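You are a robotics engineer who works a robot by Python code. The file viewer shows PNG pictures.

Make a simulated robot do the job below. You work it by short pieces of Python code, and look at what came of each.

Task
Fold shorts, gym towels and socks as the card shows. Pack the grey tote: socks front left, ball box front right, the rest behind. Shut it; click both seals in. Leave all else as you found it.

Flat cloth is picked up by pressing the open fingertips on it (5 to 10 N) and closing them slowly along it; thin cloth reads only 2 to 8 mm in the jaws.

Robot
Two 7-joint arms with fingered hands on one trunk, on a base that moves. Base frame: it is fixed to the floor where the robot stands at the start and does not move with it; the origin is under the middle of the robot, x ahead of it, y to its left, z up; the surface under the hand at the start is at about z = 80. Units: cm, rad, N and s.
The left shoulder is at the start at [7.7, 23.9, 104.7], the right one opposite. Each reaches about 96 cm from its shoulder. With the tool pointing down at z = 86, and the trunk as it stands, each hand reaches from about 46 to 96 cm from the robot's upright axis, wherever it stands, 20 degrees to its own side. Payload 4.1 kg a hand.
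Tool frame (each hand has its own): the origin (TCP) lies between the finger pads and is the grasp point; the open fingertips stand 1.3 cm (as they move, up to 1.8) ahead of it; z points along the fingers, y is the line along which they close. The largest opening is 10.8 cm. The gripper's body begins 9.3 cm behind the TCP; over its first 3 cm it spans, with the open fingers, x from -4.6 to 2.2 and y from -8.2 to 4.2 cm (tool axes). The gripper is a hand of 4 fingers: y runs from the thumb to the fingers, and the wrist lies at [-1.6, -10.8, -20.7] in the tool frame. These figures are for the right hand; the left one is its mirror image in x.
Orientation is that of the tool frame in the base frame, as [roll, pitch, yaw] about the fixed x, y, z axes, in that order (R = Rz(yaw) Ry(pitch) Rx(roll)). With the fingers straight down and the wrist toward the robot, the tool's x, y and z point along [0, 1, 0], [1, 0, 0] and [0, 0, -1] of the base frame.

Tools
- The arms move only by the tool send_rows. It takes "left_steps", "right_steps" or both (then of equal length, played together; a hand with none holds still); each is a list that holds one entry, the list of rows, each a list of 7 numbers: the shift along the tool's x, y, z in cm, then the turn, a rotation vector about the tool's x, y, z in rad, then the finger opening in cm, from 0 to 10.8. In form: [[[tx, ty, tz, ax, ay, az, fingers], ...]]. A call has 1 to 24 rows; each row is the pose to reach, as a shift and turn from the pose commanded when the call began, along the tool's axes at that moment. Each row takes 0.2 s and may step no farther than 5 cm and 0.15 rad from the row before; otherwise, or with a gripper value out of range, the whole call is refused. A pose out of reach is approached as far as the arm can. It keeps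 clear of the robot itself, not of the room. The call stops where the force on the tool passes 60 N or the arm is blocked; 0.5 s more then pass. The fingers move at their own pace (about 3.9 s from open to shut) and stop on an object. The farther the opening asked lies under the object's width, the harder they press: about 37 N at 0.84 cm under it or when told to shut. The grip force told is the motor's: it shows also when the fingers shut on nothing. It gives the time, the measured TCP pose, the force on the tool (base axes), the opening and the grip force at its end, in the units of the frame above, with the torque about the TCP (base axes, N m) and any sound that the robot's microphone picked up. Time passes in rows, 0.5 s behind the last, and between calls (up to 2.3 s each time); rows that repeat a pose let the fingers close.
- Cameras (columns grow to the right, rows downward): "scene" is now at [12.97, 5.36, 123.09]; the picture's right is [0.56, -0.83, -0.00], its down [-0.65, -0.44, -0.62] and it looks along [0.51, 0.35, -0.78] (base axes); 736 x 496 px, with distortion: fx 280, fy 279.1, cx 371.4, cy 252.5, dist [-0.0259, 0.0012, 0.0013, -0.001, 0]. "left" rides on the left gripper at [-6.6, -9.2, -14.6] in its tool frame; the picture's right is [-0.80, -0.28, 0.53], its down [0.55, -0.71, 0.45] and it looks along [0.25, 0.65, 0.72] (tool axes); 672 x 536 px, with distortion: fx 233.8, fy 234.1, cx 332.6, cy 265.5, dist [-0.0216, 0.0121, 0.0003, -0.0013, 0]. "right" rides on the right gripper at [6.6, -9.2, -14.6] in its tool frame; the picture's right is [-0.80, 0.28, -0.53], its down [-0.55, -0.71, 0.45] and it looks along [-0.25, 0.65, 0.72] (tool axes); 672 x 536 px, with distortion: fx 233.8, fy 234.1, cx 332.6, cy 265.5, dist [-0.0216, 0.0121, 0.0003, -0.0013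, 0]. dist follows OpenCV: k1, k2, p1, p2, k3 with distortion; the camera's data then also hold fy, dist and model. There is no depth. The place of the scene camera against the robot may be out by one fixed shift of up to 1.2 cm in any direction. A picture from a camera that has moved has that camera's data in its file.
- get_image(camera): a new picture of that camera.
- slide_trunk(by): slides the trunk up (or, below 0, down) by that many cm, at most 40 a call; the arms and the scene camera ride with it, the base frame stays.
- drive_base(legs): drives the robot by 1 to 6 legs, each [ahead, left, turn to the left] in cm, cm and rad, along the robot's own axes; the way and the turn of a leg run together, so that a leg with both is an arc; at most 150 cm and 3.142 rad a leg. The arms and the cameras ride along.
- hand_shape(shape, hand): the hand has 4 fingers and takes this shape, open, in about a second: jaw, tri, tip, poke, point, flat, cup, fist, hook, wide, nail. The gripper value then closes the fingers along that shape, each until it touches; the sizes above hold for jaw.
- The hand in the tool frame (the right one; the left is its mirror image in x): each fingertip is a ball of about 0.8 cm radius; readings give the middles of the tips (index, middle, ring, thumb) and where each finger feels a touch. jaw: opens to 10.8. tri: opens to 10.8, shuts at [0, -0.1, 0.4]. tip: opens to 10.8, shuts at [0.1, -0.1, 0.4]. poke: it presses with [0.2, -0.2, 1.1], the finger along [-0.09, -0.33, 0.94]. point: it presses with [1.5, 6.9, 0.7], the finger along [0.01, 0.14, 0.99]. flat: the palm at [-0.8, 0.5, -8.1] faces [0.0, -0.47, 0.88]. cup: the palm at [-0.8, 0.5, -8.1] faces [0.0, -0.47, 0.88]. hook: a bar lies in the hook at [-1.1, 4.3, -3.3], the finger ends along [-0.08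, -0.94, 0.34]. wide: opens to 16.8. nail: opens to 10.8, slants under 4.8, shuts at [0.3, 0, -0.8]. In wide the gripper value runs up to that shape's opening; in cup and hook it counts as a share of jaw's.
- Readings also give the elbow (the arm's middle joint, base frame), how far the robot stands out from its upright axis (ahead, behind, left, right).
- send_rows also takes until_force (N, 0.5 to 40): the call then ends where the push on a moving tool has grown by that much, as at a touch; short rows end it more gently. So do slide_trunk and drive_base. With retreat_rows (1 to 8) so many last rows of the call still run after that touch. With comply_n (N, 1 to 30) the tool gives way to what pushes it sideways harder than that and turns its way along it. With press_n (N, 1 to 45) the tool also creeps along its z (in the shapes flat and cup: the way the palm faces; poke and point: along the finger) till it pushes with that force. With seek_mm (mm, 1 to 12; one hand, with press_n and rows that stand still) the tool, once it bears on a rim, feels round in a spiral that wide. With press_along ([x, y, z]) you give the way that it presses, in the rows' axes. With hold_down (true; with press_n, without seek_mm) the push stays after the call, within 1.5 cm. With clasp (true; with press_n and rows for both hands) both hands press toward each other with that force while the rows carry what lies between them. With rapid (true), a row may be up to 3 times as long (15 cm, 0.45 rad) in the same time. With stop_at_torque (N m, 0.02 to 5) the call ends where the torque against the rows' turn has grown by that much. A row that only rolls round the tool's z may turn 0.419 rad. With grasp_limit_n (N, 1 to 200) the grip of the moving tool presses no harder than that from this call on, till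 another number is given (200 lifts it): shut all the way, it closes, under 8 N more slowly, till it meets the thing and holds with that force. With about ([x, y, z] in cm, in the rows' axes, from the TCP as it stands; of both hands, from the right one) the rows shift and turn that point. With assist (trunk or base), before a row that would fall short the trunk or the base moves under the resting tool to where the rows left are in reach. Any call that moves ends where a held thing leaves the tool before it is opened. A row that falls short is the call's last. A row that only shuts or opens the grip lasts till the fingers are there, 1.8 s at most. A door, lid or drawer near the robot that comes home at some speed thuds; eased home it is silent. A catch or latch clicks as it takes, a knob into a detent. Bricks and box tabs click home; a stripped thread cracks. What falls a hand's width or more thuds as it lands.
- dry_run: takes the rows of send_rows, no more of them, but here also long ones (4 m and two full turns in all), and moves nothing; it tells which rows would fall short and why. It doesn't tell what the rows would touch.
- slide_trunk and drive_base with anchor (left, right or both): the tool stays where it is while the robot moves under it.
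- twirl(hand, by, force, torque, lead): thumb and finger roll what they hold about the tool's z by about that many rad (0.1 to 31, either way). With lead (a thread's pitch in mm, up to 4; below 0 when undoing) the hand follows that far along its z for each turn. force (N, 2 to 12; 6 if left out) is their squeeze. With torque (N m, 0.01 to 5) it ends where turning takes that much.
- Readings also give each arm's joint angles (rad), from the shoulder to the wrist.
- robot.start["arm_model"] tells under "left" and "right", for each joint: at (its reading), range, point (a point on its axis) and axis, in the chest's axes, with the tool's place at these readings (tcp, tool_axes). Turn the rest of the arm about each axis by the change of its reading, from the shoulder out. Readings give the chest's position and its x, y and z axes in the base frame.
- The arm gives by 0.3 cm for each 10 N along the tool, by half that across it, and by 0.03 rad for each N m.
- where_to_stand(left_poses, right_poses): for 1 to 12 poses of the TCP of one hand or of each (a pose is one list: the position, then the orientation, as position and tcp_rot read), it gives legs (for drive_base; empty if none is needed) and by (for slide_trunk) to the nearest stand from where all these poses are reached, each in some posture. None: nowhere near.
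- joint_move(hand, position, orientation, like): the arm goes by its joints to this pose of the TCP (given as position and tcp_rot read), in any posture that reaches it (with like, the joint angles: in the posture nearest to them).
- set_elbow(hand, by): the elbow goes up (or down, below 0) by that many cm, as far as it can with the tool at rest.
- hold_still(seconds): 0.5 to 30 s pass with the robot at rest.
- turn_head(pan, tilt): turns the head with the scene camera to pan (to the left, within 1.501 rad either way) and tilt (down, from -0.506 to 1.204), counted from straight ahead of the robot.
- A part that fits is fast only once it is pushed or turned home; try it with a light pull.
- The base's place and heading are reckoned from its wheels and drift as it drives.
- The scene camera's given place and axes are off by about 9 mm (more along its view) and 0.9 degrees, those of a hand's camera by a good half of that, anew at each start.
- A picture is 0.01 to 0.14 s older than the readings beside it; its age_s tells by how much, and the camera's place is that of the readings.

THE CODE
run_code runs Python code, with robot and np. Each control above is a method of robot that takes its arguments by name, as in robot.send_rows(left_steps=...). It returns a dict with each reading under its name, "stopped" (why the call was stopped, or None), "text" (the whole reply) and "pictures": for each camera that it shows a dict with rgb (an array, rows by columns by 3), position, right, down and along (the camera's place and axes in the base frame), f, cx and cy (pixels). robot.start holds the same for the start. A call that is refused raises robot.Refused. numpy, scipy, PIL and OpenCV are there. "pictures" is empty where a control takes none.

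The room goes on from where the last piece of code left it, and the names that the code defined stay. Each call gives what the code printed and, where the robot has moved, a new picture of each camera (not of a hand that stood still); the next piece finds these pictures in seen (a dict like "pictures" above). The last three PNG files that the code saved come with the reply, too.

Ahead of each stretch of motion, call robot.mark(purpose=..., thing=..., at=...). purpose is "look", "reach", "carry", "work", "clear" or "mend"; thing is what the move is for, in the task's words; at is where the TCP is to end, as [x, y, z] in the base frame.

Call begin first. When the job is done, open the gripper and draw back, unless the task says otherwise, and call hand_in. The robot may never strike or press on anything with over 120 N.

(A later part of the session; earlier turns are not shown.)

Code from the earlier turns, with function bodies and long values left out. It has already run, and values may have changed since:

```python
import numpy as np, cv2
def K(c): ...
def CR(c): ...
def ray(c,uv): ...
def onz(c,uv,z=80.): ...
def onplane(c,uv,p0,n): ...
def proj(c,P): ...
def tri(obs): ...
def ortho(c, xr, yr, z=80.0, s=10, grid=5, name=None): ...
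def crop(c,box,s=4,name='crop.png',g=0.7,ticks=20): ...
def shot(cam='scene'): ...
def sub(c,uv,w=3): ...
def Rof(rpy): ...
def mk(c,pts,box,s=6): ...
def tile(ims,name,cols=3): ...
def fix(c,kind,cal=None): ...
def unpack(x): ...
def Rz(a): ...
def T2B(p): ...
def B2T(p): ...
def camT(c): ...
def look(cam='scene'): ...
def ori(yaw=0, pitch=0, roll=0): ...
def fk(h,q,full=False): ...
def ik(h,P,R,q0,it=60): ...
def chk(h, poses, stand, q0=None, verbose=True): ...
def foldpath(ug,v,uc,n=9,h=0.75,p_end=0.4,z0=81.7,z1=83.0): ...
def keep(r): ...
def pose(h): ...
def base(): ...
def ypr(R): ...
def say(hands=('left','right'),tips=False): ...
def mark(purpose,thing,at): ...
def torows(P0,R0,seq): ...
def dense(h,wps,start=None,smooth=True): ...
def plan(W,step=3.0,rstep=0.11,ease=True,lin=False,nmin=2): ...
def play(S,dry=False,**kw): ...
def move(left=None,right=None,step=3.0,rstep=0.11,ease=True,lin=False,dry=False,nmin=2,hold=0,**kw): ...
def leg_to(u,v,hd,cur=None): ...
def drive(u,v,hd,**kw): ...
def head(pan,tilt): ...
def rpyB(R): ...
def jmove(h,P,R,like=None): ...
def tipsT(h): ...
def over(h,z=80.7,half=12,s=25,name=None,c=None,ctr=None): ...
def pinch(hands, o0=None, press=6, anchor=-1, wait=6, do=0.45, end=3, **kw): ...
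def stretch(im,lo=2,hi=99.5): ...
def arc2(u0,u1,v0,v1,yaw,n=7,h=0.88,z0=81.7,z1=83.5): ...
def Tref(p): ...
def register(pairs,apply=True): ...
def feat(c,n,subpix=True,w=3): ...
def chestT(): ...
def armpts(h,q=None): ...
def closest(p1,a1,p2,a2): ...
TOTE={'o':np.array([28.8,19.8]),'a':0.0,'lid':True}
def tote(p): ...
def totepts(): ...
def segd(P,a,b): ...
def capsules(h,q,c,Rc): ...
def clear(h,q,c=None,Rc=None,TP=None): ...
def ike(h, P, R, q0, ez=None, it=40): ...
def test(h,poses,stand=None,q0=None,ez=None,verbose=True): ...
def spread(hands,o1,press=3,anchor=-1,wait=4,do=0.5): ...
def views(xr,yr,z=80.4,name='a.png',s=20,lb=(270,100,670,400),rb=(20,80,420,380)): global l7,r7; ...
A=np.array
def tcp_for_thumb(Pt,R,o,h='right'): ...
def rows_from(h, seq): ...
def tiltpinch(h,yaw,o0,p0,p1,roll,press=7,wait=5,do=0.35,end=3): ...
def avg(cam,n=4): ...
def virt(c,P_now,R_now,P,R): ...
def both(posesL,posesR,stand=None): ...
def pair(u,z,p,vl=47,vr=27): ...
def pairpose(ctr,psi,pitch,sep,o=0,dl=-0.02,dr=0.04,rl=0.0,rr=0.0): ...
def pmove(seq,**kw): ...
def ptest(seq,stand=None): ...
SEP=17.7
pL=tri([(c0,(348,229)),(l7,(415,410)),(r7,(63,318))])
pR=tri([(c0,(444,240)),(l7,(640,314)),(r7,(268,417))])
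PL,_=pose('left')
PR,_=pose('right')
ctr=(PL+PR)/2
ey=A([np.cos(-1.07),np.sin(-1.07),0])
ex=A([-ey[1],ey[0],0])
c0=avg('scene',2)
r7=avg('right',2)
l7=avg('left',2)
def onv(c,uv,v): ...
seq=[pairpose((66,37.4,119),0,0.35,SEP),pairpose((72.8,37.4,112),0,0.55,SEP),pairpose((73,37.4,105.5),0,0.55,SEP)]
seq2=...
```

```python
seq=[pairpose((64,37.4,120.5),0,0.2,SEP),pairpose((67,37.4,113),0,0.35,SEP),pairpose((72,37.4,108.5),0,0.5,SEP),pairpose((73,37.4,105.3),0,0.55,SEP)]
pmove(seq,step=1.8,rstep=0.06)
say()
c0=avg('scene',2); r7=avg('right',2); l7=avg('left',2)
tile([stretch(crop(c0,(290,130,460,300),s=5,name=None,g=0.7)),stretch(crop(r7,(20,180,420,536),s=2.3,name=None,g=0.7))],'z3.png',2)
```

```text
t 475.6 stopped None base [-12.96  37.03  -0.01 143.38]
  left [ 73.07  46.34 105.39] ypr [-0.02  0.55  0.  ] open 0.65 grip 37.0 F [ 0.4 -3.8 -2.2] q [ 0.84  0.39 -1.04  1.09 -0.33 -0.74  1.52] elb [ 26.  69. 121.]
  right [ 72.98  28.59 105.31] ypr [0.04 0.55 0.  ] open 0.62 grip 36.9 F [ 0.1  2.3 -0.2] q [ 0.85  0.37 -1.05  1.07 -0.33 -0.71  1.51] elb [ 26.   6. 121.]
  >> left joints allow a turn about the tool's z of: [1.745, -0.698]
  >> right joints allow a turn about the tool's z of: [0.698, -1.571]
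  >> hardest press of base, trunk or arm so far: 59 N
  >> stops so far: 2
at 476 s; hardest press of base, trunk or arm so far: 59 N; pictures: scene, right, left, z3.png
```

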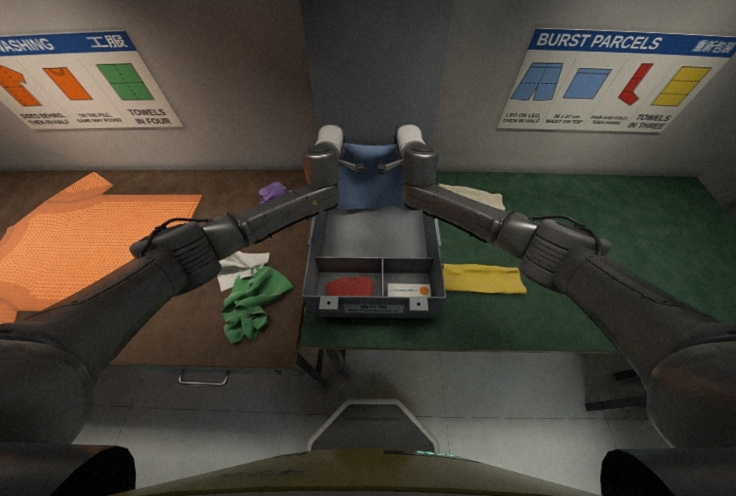

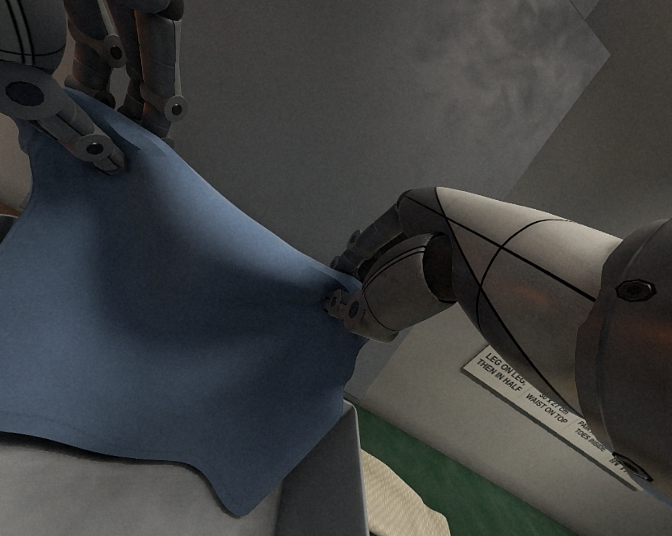

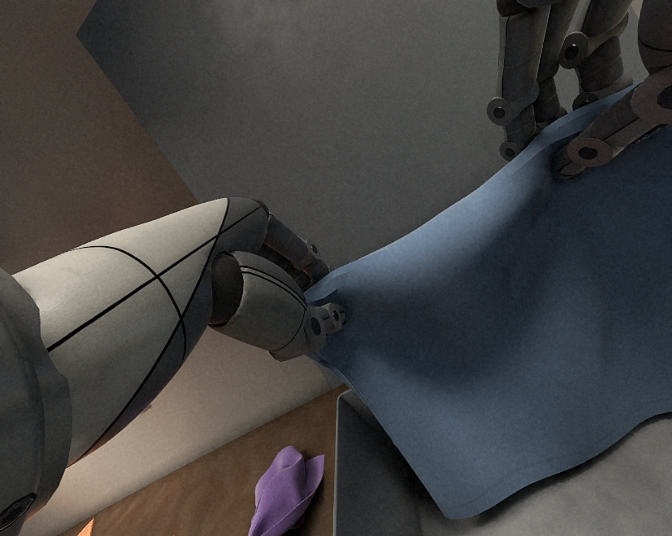

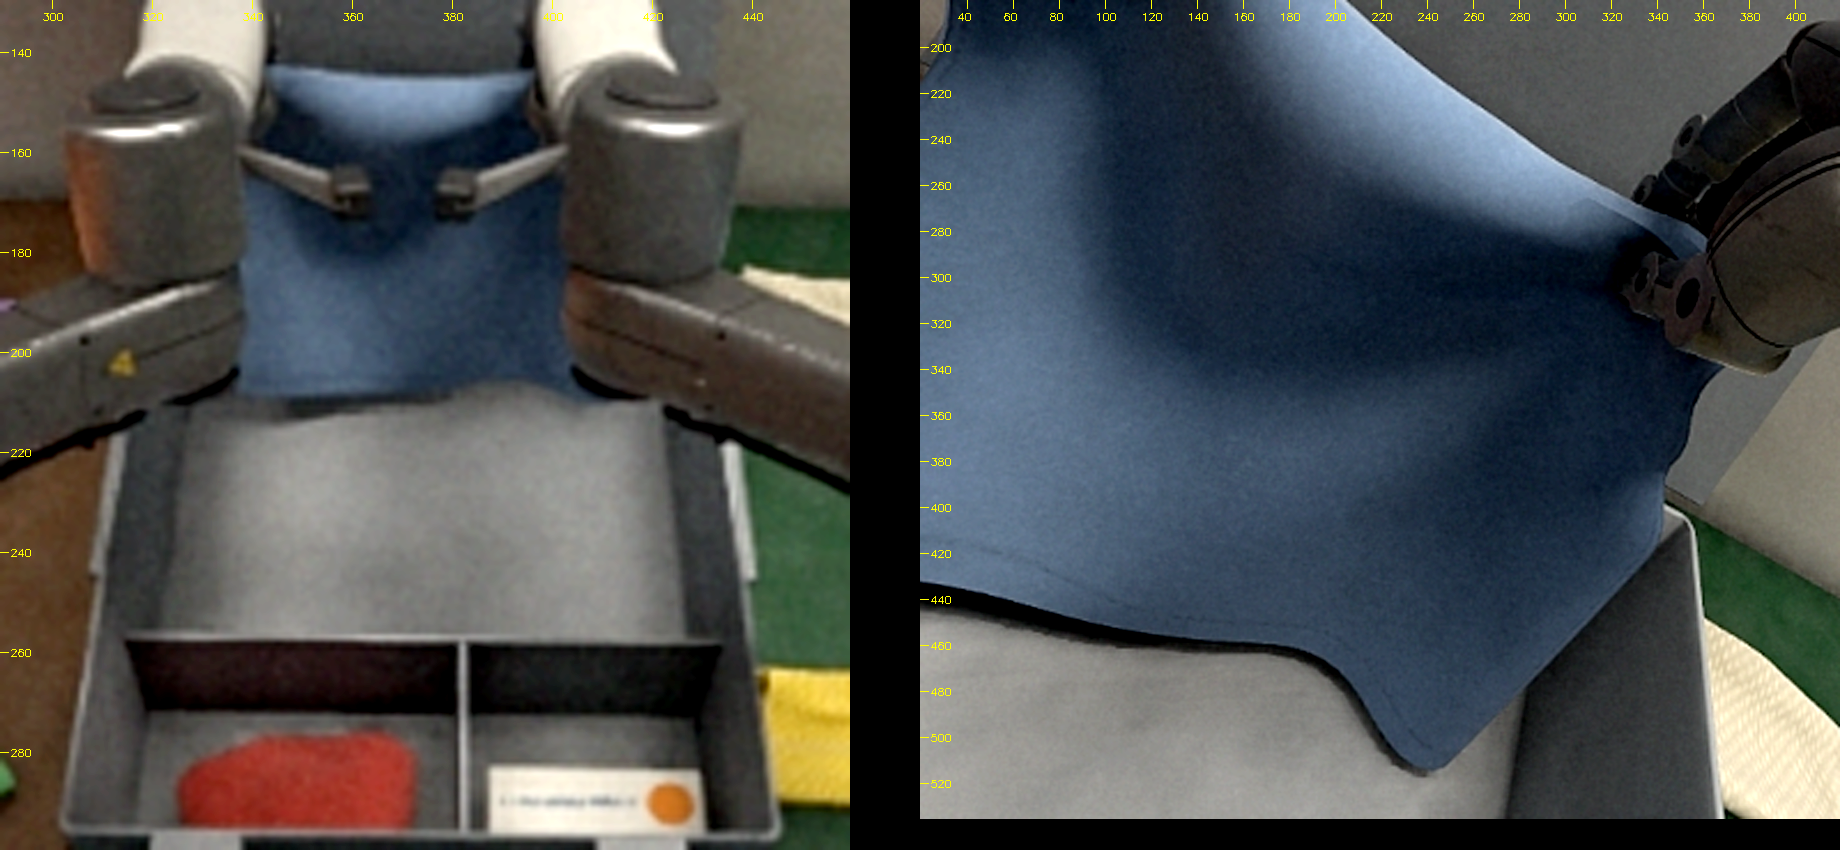

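```python
for z in (81,82,83,84):
    print(z,onz(r7,(240,515),z).round(1),onz(c0,(408,210),z).round(1),'|',onz(l7,(452,518),z).round(1),onz(c0,(337,209),z).round(1),'|',onz(r7,(120,449),z).round(1),onz(c0,(372,208.5),z).round(1),onz(l7,(600,452),z).round(1))
```

```text
81 [[70.7 22.7 81. ]] [[71.1 23.7 81. ]] | [[70.7 49.9 81. ]] [[71.8 49.9 81. ]] | [[72.2 36.2 81. ]] [[71.9 36.9 81. ]] [[71.8 35.3 81. ]]
82 [[70.3 23.1 82. ]] [[70.2 23.9 82. ]] | [[70.3 49.6 82. ]] [[71.  49.7 82. ]] | [[71.7 36.1 82. ]] [[71.1 36.9 82. ]] [[71.4 35.5 82. ]]
83 [[69.9 23.4 83. ]] [[69.3 24.  83. ]] | [[69.9 49.3 83. ]] [[70.1 49.5 83. ]] | [[71.3 36.1 83. ]] [[70.2 36.9 83. ]] [[71.  35.6 83. ]]
84 [[69.4 23.8 84. ]] [[68.5 24.2 84. ]] | [[69.5 49.  84. ]] [[69.2 49.3 84. ]] | [[70.8 36.  84. ]] [[69.3 36.9 84. ]] [[70.5 35.8 84. ]]
at 476 s; hardest press of base, trunk or arm so far: 59 N; pictures: none, as the robot has not moved
```

```python
seq2=[pairpose((71.3,37.4,104.0),0,0.55,SEP),pairpose((68.0,37.4,101.6),0,0.5,SEP),pairpose((63.0,37.4,96.5),0,0.38,SEP),pairpose((58.5,37.4,91.5),0,0.22,SEP)]
pmove(seq2,step=1.3,rstep=0.06)
say()
c0=avg('scene',2); r7=avg('right',2); l7=avg('left',2)
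tile([stretch(crop(c0,(290,130,460,300),s=5,name=None,g=0.7)),stretch(crop(r7,(20,60,420,460),s=2.2,name=None,g=0.7))],'z3.png',2)
```

```text
t 481.2 stopped None base [-12.96  37.03  -0.01 143.3 ]
  left [58.44 46.24 91.62] ypr [-0.02  0.22 -0.  ] open 0.65 grip 37.0 F [-0.3 -1.5 -1.7] q [ 0.64  0.43 -1.13  1.35 -0.1  -0.94  1.39] elb [ 20.  72. 116.]
  right [58.51 28.45 91.53] ypr [0.04 0.22 0.  ] open 0.6 grip 36.5 F [-0.1 -0.1  1.9] q [ 0.67  0.43 -1.17  1.34 -0.09 -0.91  1.39] elb [ 20.   3. 116.]
  >> left joints allow a turn about the tool's z of: [2.094, -0.524]
  >> right joints allow a turn about the tool's z of: [0.698, -1.92]
  >> hardest press of base, trunk or arm so far: 59 N
  >> stops so far: 2
at 481 s; hardest press of base, trunk or arm so far: 59 N; pictures: scene, right, left, z3.png
```

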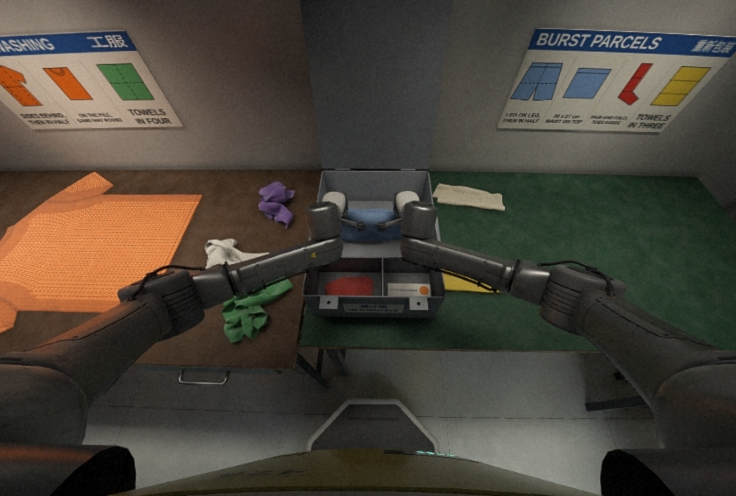

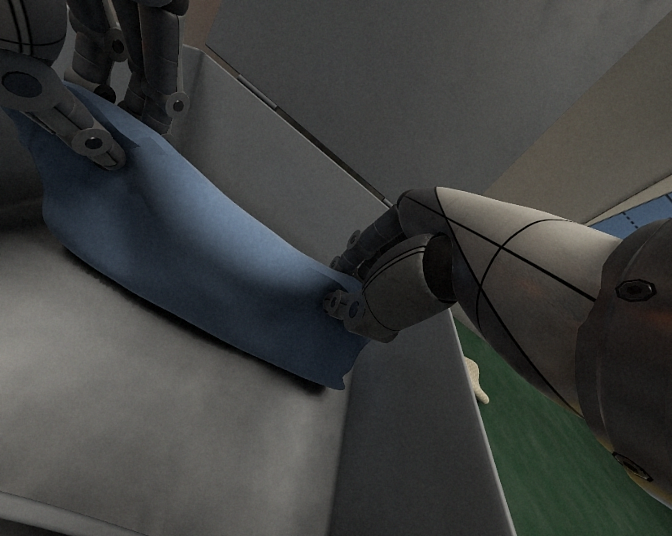

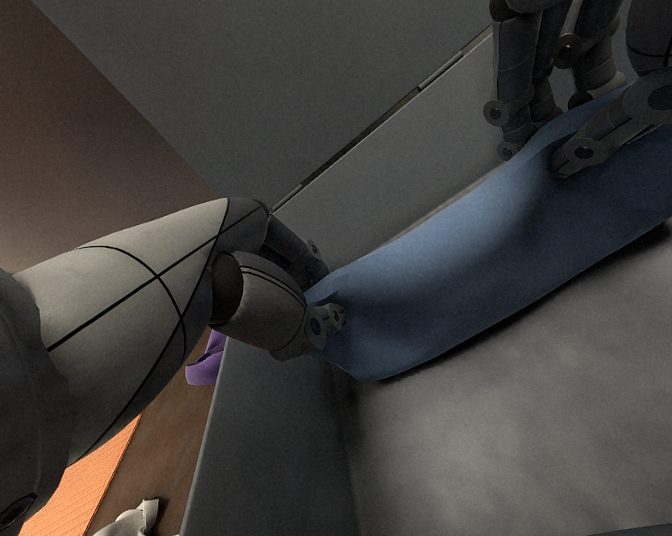

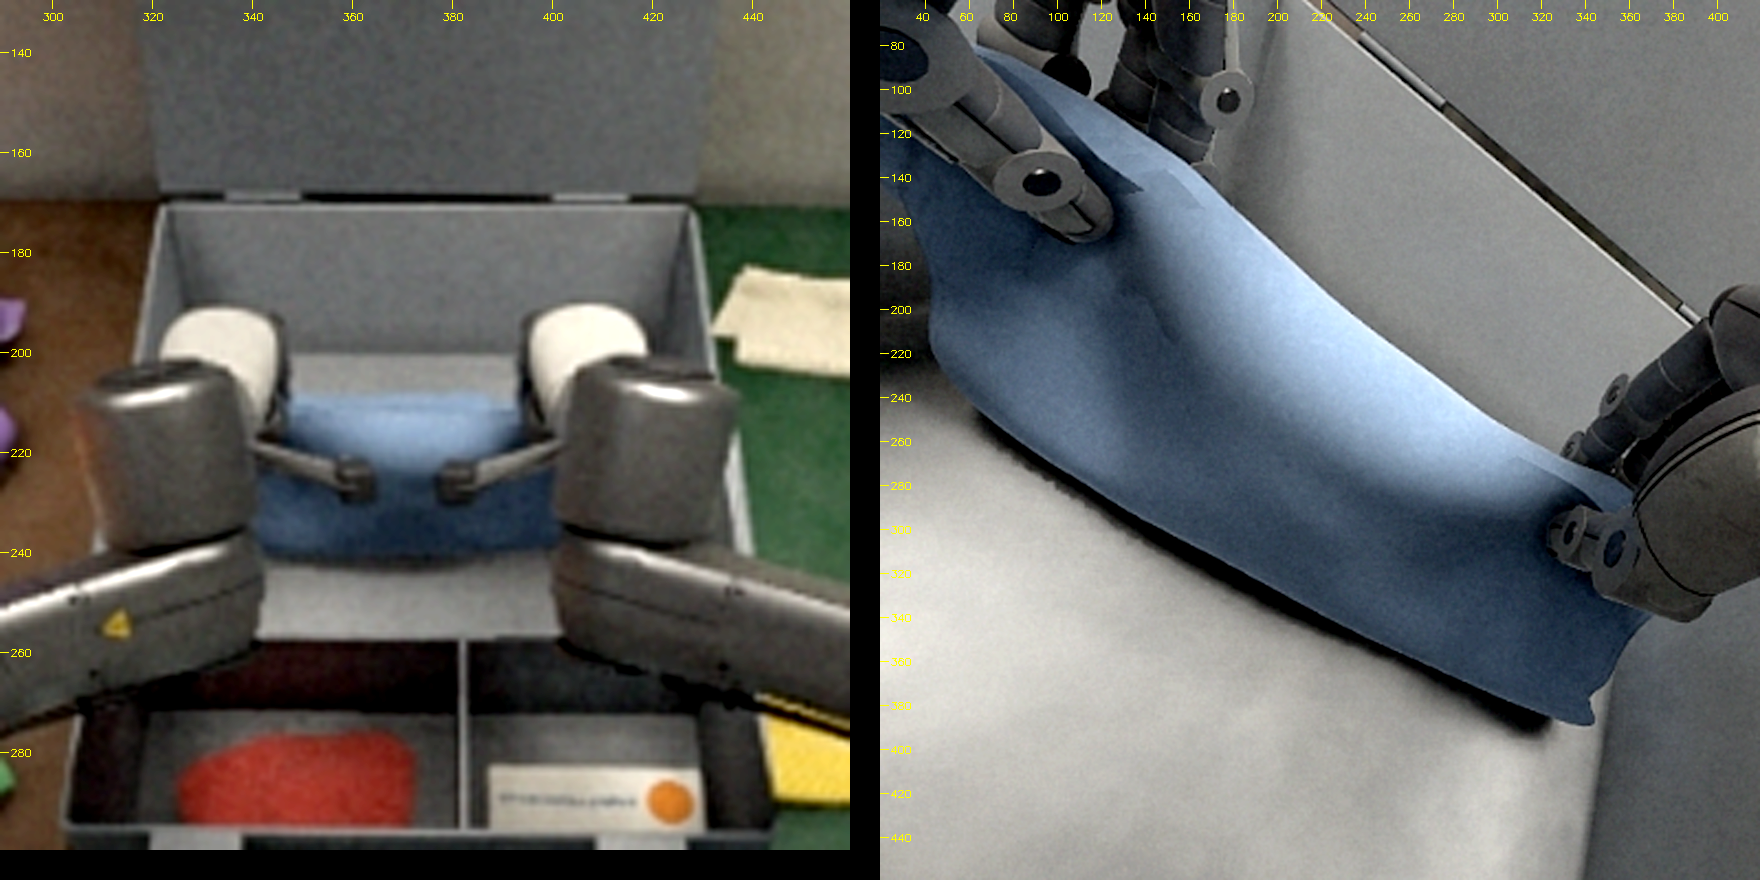

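```python
print(proj(c0,A([57.7,37.4,93.5])),onz(c0,(370,208),83.5),onz(c0,(370,240),82))
seq3=[pairpose((55.0,37.4,87.6),0,0.12,SEP),pairpose((53.0,37.4,85.2),0,0.06,SEP)]
ptest(seq3)
pmove(seq3,step=0.8,rstep=0.06,until_force=12)
say()
c0=avg('scene',2); r7=avg('right',2); l7=avg('left',2)
tile([stretch(crop(c0,(290,130,460,300),s=5,name=None,g=0.7)),stretch(crop(r7,(20,60,420,460),s=2.2,name=None,g=0.7))],'z3.png',2)
```

```text
[[370.39 216.14]] [[69.89 37.63 83.5 ]] [[56.9  37.66 82.  ]]
left [55.   46.25 87.6 ] err 0.0 margin 0.82 j1 elbow [ 19.  72. 115.] clear palm 2.4 fore 4.9
left [53.   46.25 85.2 ] err 0.0 margin 0.81 j1 elbow [ 18.  71. 114.] clear palm 2.4 fore 3.6
right [55.   28.55 87.6 ] err 0.0 margin 0.82 j1 elbow [ 19.   3. 115.] clear palm 5.2 fore 5.4
right [53.   28.55 85.2 ] err 0.0 margin 0.81 j1 elbow [ 19.   3. 115.] clear fore 3.8 fore 3.8
t 486.1 stopped None base [-12.96  37.03  -0.01 143.39]
  left [53.05 46.22 85.12] ypr [-0.02  0.06 -0.01] open 0.57 grip 36.9 F [-0.4 -2.1  1.4] q [ 0.58  0.41 -1.17  1.33 -0.01 -0.94  1.36] elb [ 18.  72. 114.]
  right [53.04 28.51 85.22] ypr [ 0.04  0.06 -0.01] open 0.57 grip 36.7 F [-0.1  1.2  0.9] q [ 0.61  0.41 -1.21  1.32  0.01 -0.94  1.36] elb [ 18.   3. 115.]
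  >> left joints allow a turn about the tool's z of: [1.92, -0.524]
  >> right joints allow a turn about the tool's z of: [0.524, -1.745]
  >> hardest press of base, trunk or arm so far: 59 N
  >> stops so far: 2
at 486 s; hardest press of base, trunk or arm so far: 59 N; pictures: scene, right, left, z3.png
```

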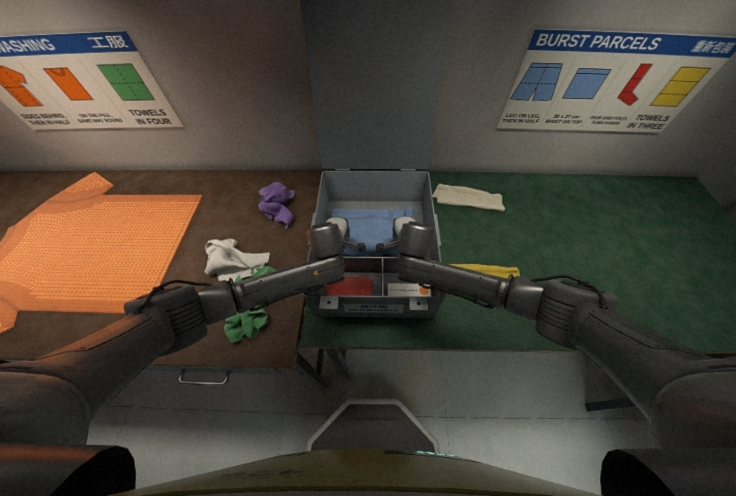

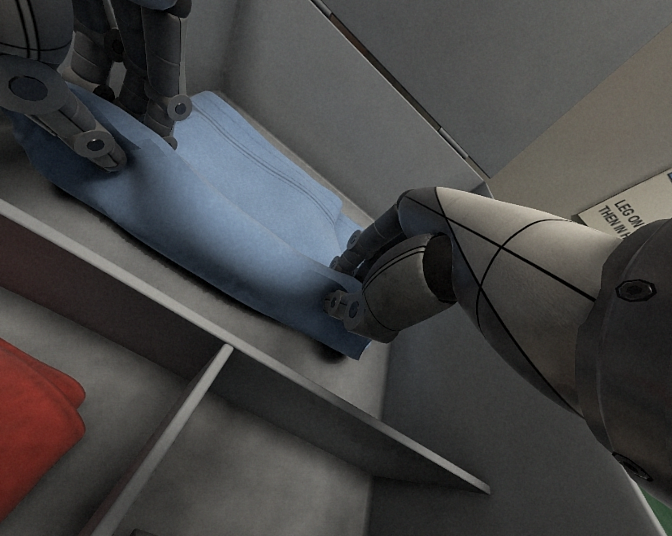

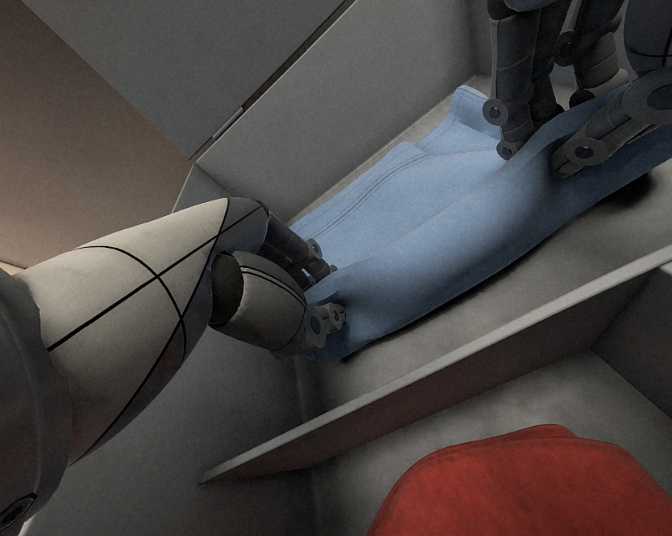

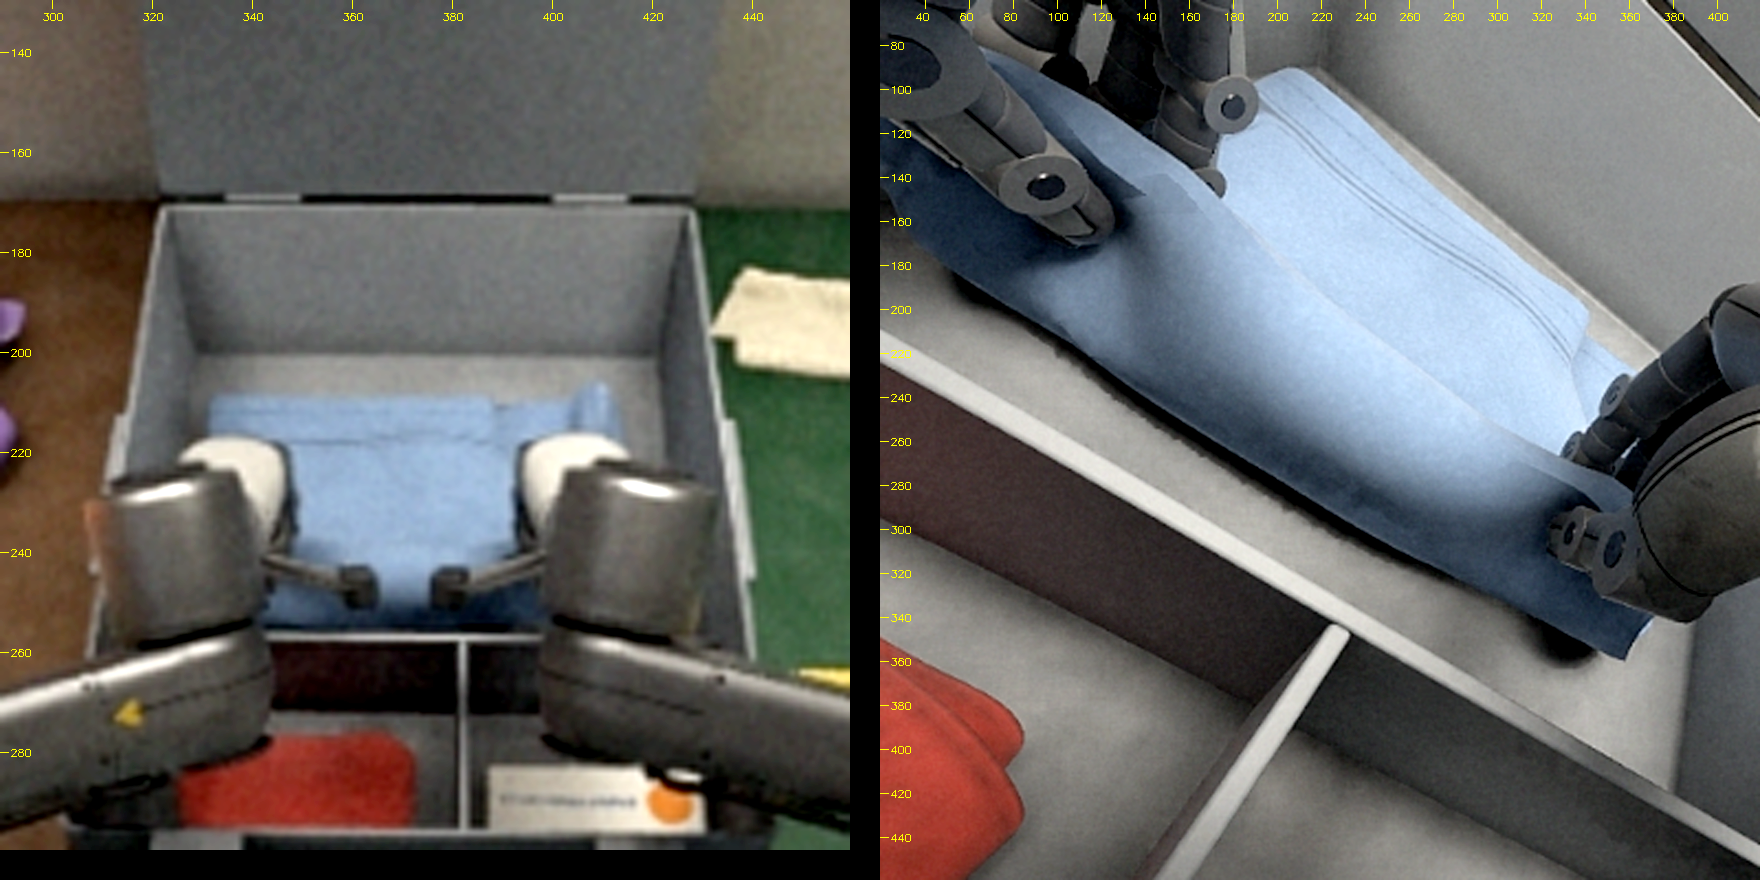

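```python
seq=[pairpose((54.8,37.4,84.2),0,0.08,SEP)]
ptest(seq)
pmove(seq,step=0.6,until_force=10)
mark('clear','shorts',(54,28.5,100))
pmove([pairpose((54.6,37.4,84.3),0,0.08,SEP,o=2.0),pairpose((54.0,37.4,84.6),0,0.06,SEP,o=5.0)],step=0.1,hold=1)
pmove([pairpose((53.5,37.4,89.5),0,0.03,SEP,o=5.0),pairpose((53,37.4,101),0,0.0,SEP+1,o=5.0)],step=2.0)
say()
c0=avg('scene',2); r7=avg('right',2); l7=avg('left',2)
tile([stretch(ortho(c,(42,78),(16,58),z=82.5,s=20,grid=2)) for c in (l7,r7)],'z3.png',2)
```

```text
left [54.8  46.25 84.2 ] err 0.0 margin 0.78 j1 elbow [ 19.  70. 114.] clear neck 2.3 fore 2.8
right [54.8  28.55 84.2 ] err 0.0 margin 0.77 j1 elbow [ 19.   5. 115.] clear fore 3.6 fore 3.6
t 493.7 stopped None base [-12.96  37.03  -0.01 143.34]
  left [ 53.    46.86 101.02] ypr [-0.02 -0.   -0.01] open 4.86 grip 0.0 F [-0.7 -2.2  0.4] q [ 0.71  0.57 -1.06  1.77  0.29 -1.33  1.23] elb [ 22.  76. 120.]
  right [ 53.03  28.06 100.97] ypr [ 0.04 -0.    0.  ] open 4.86 grip 0.0 F [ 1.2  0.  -1. ] q [ 0.76  0.58 -1.11  1.75  0.32 -1.3   1.25] elb [ 22.  -2. 121.]
  >> left joints allow a turn about the tool's z of: [3.84, -0.698]
  >> right joints allow a turn about the tool's z of: [0.698, -2.793]
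  >> hardest press of base, trunk or arm so far: 59 N
  >> stops so far: 2
at 494 s; hardest press of base, trunk or arm so far: 59 N; pictures: scene, right, left, z3.png
```

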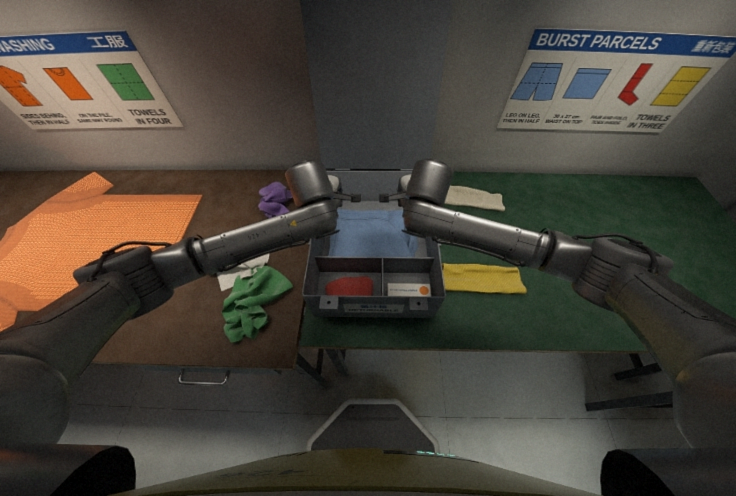

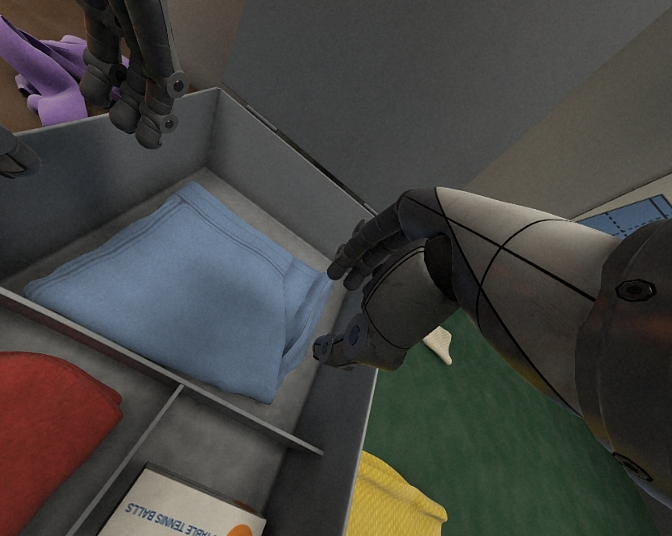

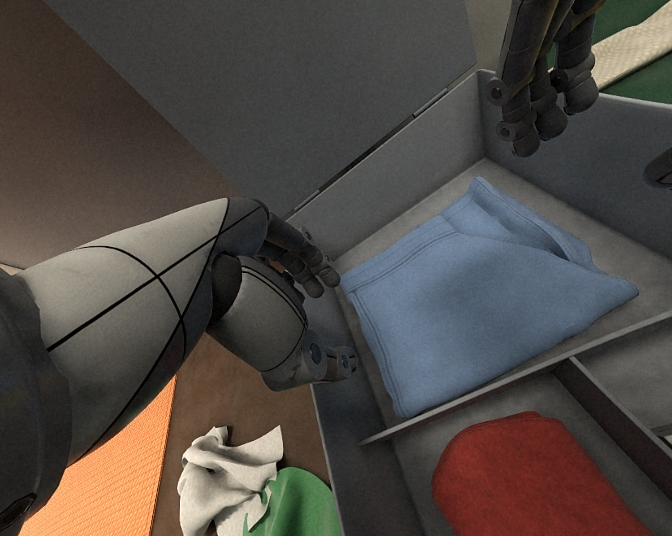

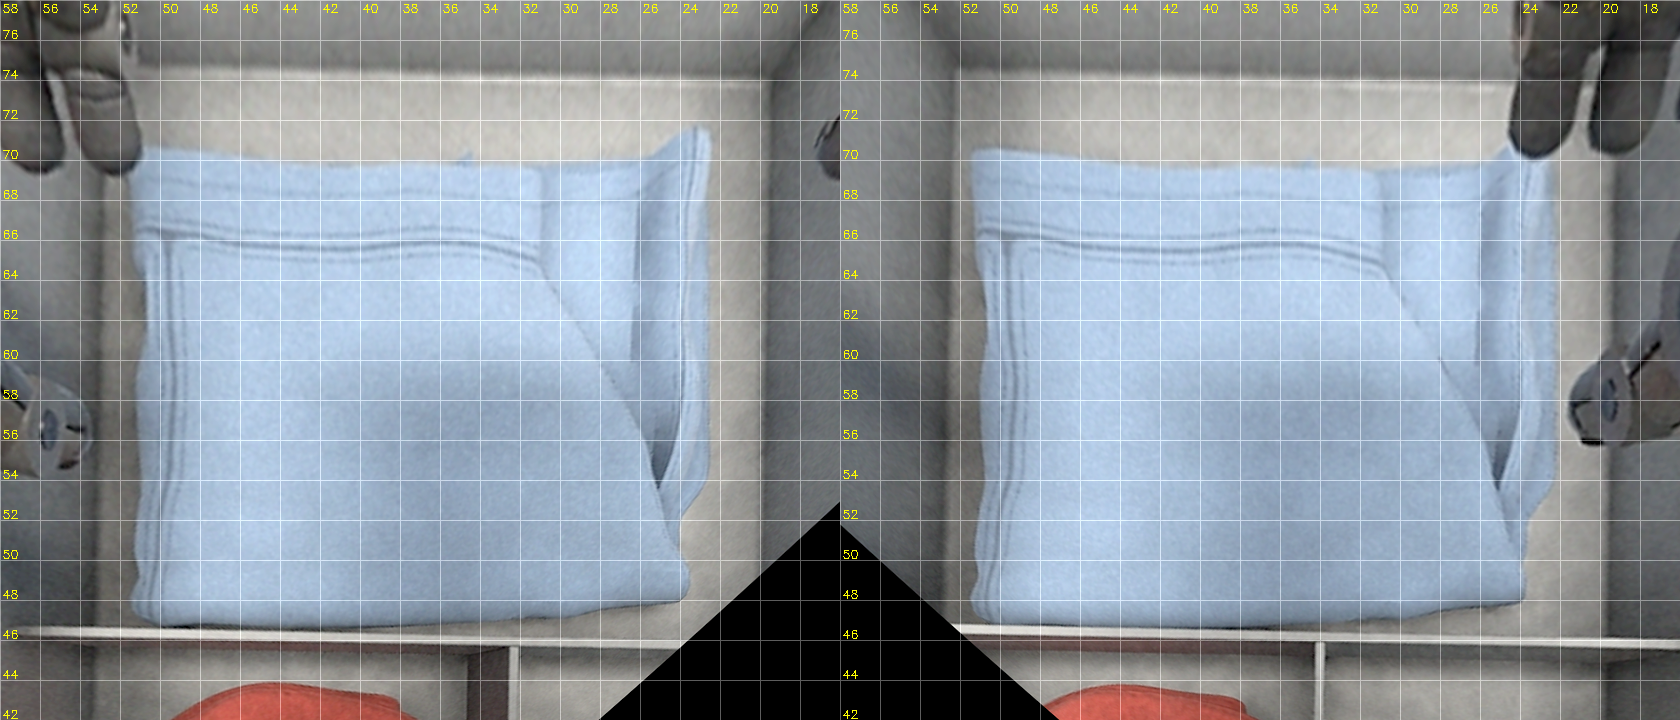

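```python
import io,contextlib,re
def summ(h,poses,stand):
    b=io.StringIO()
    with contextlib.redirect_stdout(b): test(h,poses,stand=stand)
    out=[]
    for l in b.getvalue().strip().split('\n'):
        m=re.search(r'err ([\d.]+) margin ([-\d.]+) (\w+) elbow .* clear (\w+) ([-\d.]+) fore ([-\d.]+)',l)
        out.append('%s/%s/%s'%(m.group(1),m.group(2),m.group(5)))
    return ' '.join(out)
def psumm(seq,stand):
    print(stand,'L',summ('left',[s[0][:2] for s in seq],stand),'| R',summ('right',[s[1][:2] for s in seq],stand))
white=[pairpose((76,1,92),-0.16,0.05,16.5,dl=0,dr=0),pairpose((76,1,81.6),-0.16,0.06,16.5,dl=0,dr=0),pairpose((73.8,1.2,81.5),-0.16,0.15,16.5,dl=0,dr=0),pairpose((64,10,106),0,0.1,16.5,dl=0,dr=0),pairpose((68,35.5,96),0,0.2,16.5,dl=0,dr=0),pairpose((63,35.5,86),0,0.25,16.5,dl=0,dr=0)]
for stand in [(0,18,0,135),(0,12,0,135),(0,8,0.15,135),(0,8,0.15,143),(0,0,0.25,138)]:
    psumm(white,stand)
yellow=[pairpose((42,3,92),-0.03,0.05,16.5,dl=0,dr=0),pairpose((42,3,81.6),-0.03,0.06,16.5,dl=0,dr=0),pairpose((39.8,3,81.5),-0.03,0.15,16.5,dl=0,dr=0),pairpose((48,10,106),0,0.1,16.5,dl=0,dr=0),pairpose((57,35.5,96),0,0.2,16.5,dl=0,dr=0),pairpose((52,35.5,86),0,0.2,16.5,dl=0,dr=0)]
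for stand in [(-18,18,0,135),(-18,12,0,135),(-18,8,0.15,135),(-18,8,0.15,143),(-16,0,0.25,138)]:
    psumm(yellow,stand)
```

```text
(0, 18, 0, 135) L 0.0/0.47/3.7 0.0/0.24/2.1 67.0/0.01/-2.0 37.3/0.01/11.6 32.5/0.01/6.0 28.4/0.01/8.3 | R 0.0/0.94/13.9 0.0/0.97/5.4 0.0/0.99/5.3 0.0/0.44/19.0 0.0/0.58/6.3 0.0/0.55/0.2
(0, 12, 0, 135) L 0.0/0.62/3.7 0.0/0.45/2.1 0.0/0.54/-0.7 0.0/0.39/10.6 0.0/0.71/6.6 0.0/0.82/3.0 | R 0.0/0.87/13.9 0.0/0.88/5.4 0.0/0.91/5.3 0.0/0.44/19.0 0.0/0.44/6.3 0.0/0.40/0.4
(0, 8, 0.15, 135) L 0.0/0.49/3.7 0.0/0.23/2.7 11.2/0.01/1.9 21.2/0.01/0.6 0.0/0.06/0.6 0.0/0.15/-1.3 | R 0.0/0.79/13.9 0.0/1.00/5.4 0.0/0.99/5.3 0.0/0.35/19.0 0.0/0.52/6.3 0.0/0.47/0.3
(0, 8, 0.15, 143) L 0.0/0.32/3.7 23.3/0.01/5.9 14.7/0.01/-0.6 0.0/0.32/10.6 0.0/0.41/6.6 0.0/0.47/1.7 | R 0.0/0.95/13.9 0.0/0.86/5.4 0.0/0.88/5.3 0.0/0.50/19.0 0.0/0.44/6.3 0.0/0.35/1.1
(0, 0, 0.25, 138) L 0.0/0.46/3.7 4.8/0.01/3.0 0.0/0.37/-1.2 0.0/0.56/10.6 0.0/0.68/6.6 0.0/1.00/2.4 | R 0.0/0.74/13.9 0.0/0.93/5.4 0.0/0.94/5.3 0.0/0.30/19.0 0.0/0.41/6.3 0.0/0.32/0.8
(-18, 18, 0, 135) L 0.0/0.54/3.8 0.0/0.58/1.7 0.0/0.60/1.8 0.0/0.39/12.1 0.0/0.94/8.4 0.0/1.00/0.8 | R 0.0/0.53/15.8 0.0/0.80/5.4 0.0/0.76/5.3 0.0/0.50/22.2 0.0/0.52/7.8 0.0/0.49/0.5
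(-18, 12, 0, 135) L 0.0/0.56/3.8 0.0/0.71/1.9 0.0/0.73/1.8 0.0/0.43/13.0 0.0/0.96/8.4 0.0/1.02/1.0 | R 0.0/0.55/15.8 0.0/0.82/5.4 0.0/0.78/5.3 0.0/0.48/22.2 0.0/0.37/7.8 0.0/0.32/0.5
(-18, 8, 0.15, 135) L 0.0/0.64/3.8 0.0/0.65/1.9 0.0/0.67/1.8 0.0/0.53/15.0 0.0/1.12/8.4 0.0/1.07/1.4 | R 0.0/0.47/15.8 0.0/0.74/5.4 0.0/0.71/5.3 0.0/0.39/22.2 0.0/0.47/7.8 0.0/0.42/0.5
(-18, 8, 0.15, 143) L 0.0/0.66/3.8 0.0/0.56/1.9 0.0/0.59/1.8 0.0/0.68/15.0 0.0/1.04/8.4 0.0/0.94/1.2 | R 0.0/0.67/15.8 0.0/1.00/5.4 0.0/0.98/5.3 0.0/0.54/22.2 0.0/0.36/7.8 0.0/0.23/0.5
(-16, 0, 0.25, 138) L 0.0/0.77/3.8 0.0/0.70/1.9 0.0/0.73/1.8 0.0/0.67/15.0 0.0/1.10/8.4 0.0/1.03/2.1 | R 0.0/0.50/15.8 0.0/0.76/5.4 0.0/0.73/5.3 0.0/0.30/22.2 0.0/0.37/7.8 0.0/0.27/0.5
at 494 s; hardest press of base, trunk or arm so far: 59 N; pictures: none, as the robot has not moved
```

```python
white=[pairpose((76,1,92),-0.16,0.05,16.5,dl=0,dr=0),pairpose((76,1,81.6),-0.16,0.06,16.5,dl=0,dr=0),pairpose((73.3,1.4,81.5),-0.16,0.08,16.5,dl=0,dr=0),pairpose((73.3,1.4,81.5),-0.16,0.15,16.5,dl=0,dr=0)]
for stand in [(0,12,0,132),(0,0,-0.1,135),(0,-8,0.0,135),(0,-8,0.0,130),(0,-15,0.1,132),(0,-5,0.1,132),(2,0,0,138)]:
    psumm(white,stand)
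test('left',[s[0][:2] for s in white],stand=(0,-8,0,135))
```

```text
(0, 12, 0, 132) L 0.0/0.65/3.7 0.0/0.52/1.4 0.0/0.59/0.1 0.0/0.60/-1.3 | R 0.0/0.81/13.9 0.0/0.92/5.4 0.0/0.95/5.3 0.0/0.95/5.3
(0, 0, -0.1, 135) L 0.0/0.99/3.7 0.0/0.86/1.7 0.0/0.90/0.6 0.0/0.90/-0.8 | R 0.0/0.65/13.9 0.0/0.52/5.4 0.0/0.57/5.3 0.0/0.58/5.3
(0, -8, 0.0, 135) L 0.0/1.01/3.7 0.0/0.86/2.7 0.0/0.91/1.7 0.0/0.91/0.4 | R 0.0/0.61/13.9 0.0/0.48/5.4 0.0/0.53/5.3 0.0/0.53/5.3
(0, -8, 0.0, 130) L 0.0/1.02/3.7 0.0/0.93/1.9 0.0/0.98/0.8 0.0/0.98/-0.6 | R 0.0/0.65/13.9 0.0/0.56/5.4 0.0/0.59/5.3 0.0/0.60/5.3
(0, -15, 0.1, 132) L 0.0/1.01/3.7 0.0/0.87/2.7 0.0/0.94/2.2 0.0/0.93/1.3 | R 0.0/0.61/13.9 0.0/0.50/5.4 0.0/0.53/5.3 0.0/0.53/5.3
(0, -5, 0.1, 132) L 0.0/0.85/3.7 0.0/0.72/2.7 0.0/0.78/1.3 0.0/0.79/-0.1 | R 0.0/0.64/13.9 0.0/0.73/5.4 0.0/0.76/5.3 0.0/0.76/5.3
(2, 0, 0, 138) L 0.0/0.86/3.7 0.0/0.71/2.3 0.0/0.77/1.1 0.0/0.76/-0.3 | R 0.0/0.78/13.9 0.0/0.65/5.4 0.0/0.69/5.3 0.0/0.69/5.3
left [77.31  9.14 92.  ] err 0.0 margin 1.01 j1 elbow [ 37.  31. 116.] clear palm 3.7 fore 11.1
left [77.31  9.14 81.6 ] err 0.0 margin 0.86 j1 elbow [ 36.  26. 112.] clear neck 2.7 fore 3.0
left [74.61  9.54 81.5 ] err 0.0 margin 0.91 j1 elbow [ 34.  29. 111.] clear fore 1.7 fore 1.7
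left [74.61  9.54 81.5 ] err 0.0 margin 0.91 j1 elbow [ 33.  29. 109.] clear fore 0.4 fore 0.4
at 494 s; hardest press of base, trunk or arm so far: 59 N; pictures: none, as the robot has not moved
```

```python
psumm(white,(0,-12,0.05,136))
mark('reach','gym towels',(74.5,-7,82))
drive(0,-12,0.05)
keep(robot.slide_trunk(by=-7))
pmove([pairpose((72,0,90),-0.12,0.05,16.8,o=6.6,dl=0,dr=0)],step=2.5)
say()
c0=avg('scene',2); r7=avg('right',2); l7=avg('left',2)
tile([stretch(ortho(c,(66,90),(-16,24),z=80.8,s=24,grid=2)) for c in (l7,r7)],'z3.png',2)
```

```text
(0, -12, 0.05, 136) L 0.0/0.99/3.7 0.0/0.83/2.7 0.0/0.89/2.2 0.0/0.89/1.4 | R 0.0/0.58/13.9 0.0/0.43/5.4 0.0/0.48/5.3 0.0/0.48/5.3
t 501.0 stopped None base [  0.53 -11.19   0.04 136.39]
  left [73.04  8.34 89.95] ypr [-0.12  0.05  0.  ] open 6.6 grip 0.0 F [-0.1 -2.2  0.1] q [ 0.74  0.63 -1.05  1.48  0.39 -0.93  0.99] elb [ 33.  31. 115.]
  right [70.99 -8.28 89.95] ypr [-0.12  0.05 -0.  ] open 6.58 grip 0.0 F [0.3 0.5 0.3] q [ 0.84  0.25 -1.16  1.32  0.17 -1.31  1.44] elb [ 39. -36. 112.]
  >> left joints allow a turn about the tool's z of: [0.698, -0.349]
  >> right joints allow a turn about the tool's z of: [0.524, -1.222]
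  >> hardest press of base, trunk or arm so far: 59 N
  >> stops so far: 2
at 501 s; hardest press of base, trunk or arm so far: 59 N; pictures: scene, right, left, z3.png
```

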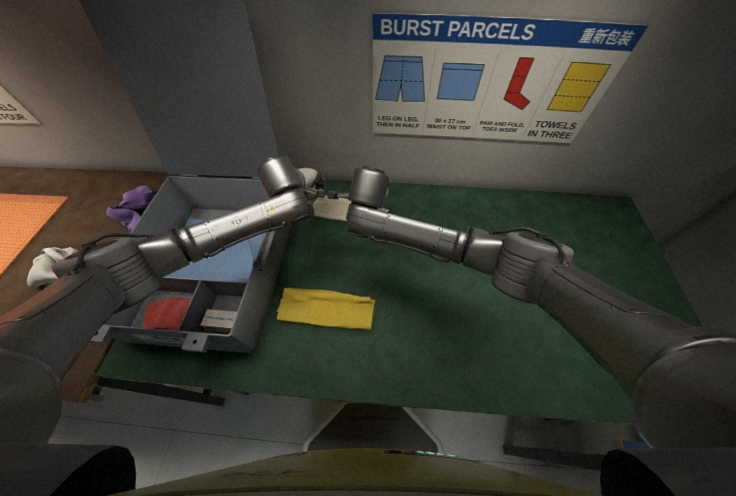

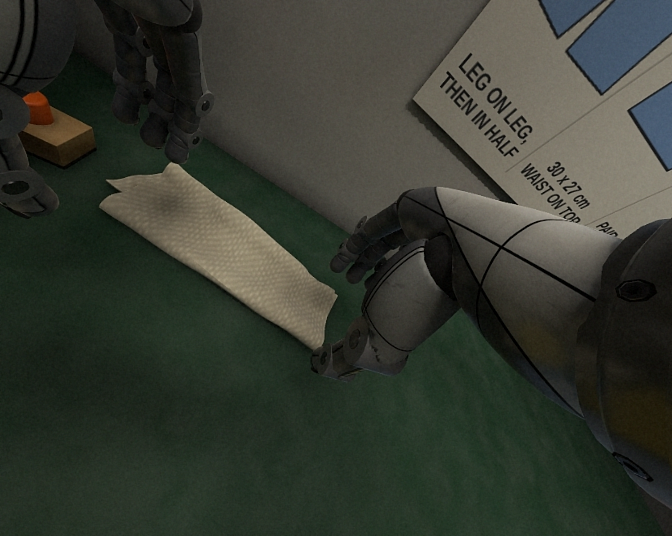

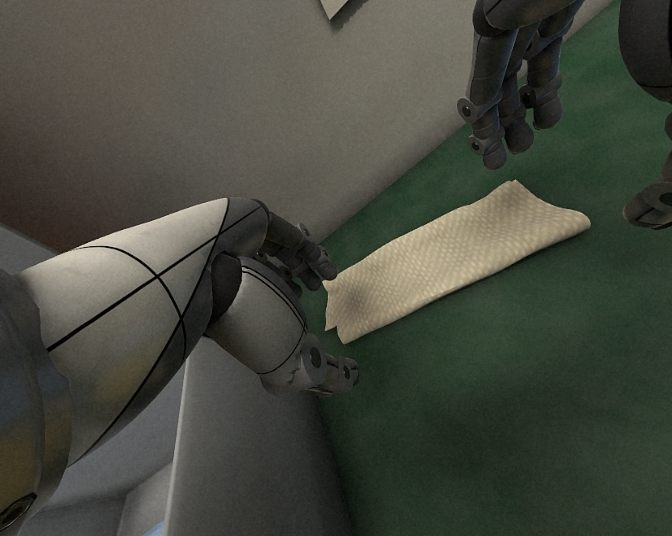

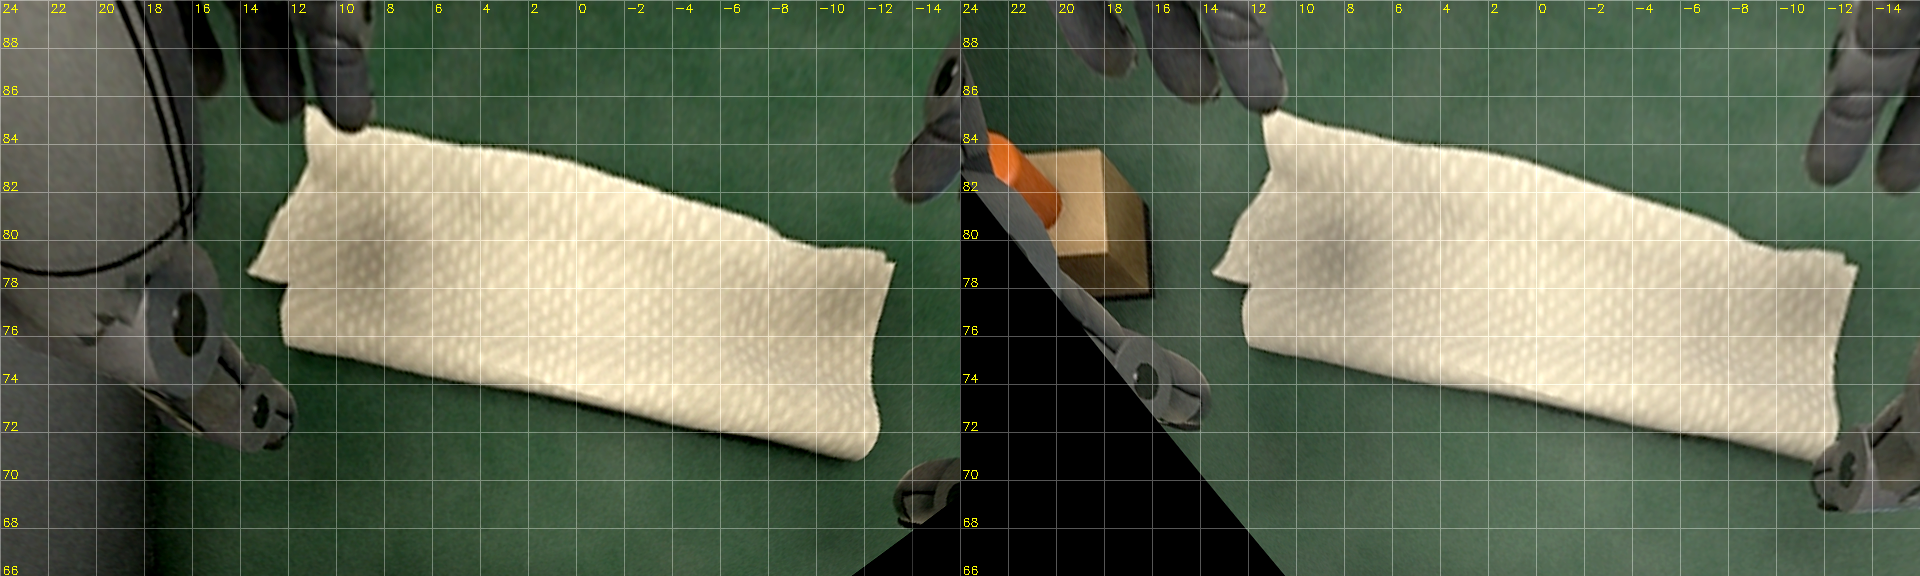

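```python
tile([stretch(ortho(c,(24,82),(8,58),z=94.9,s=15,grid=2)) for c in (c0,l7)],'z3.png',2)
```

```text
at 501 s; hardest press of base, trunk or arm so far: 59 N; pictures: z3.png
```

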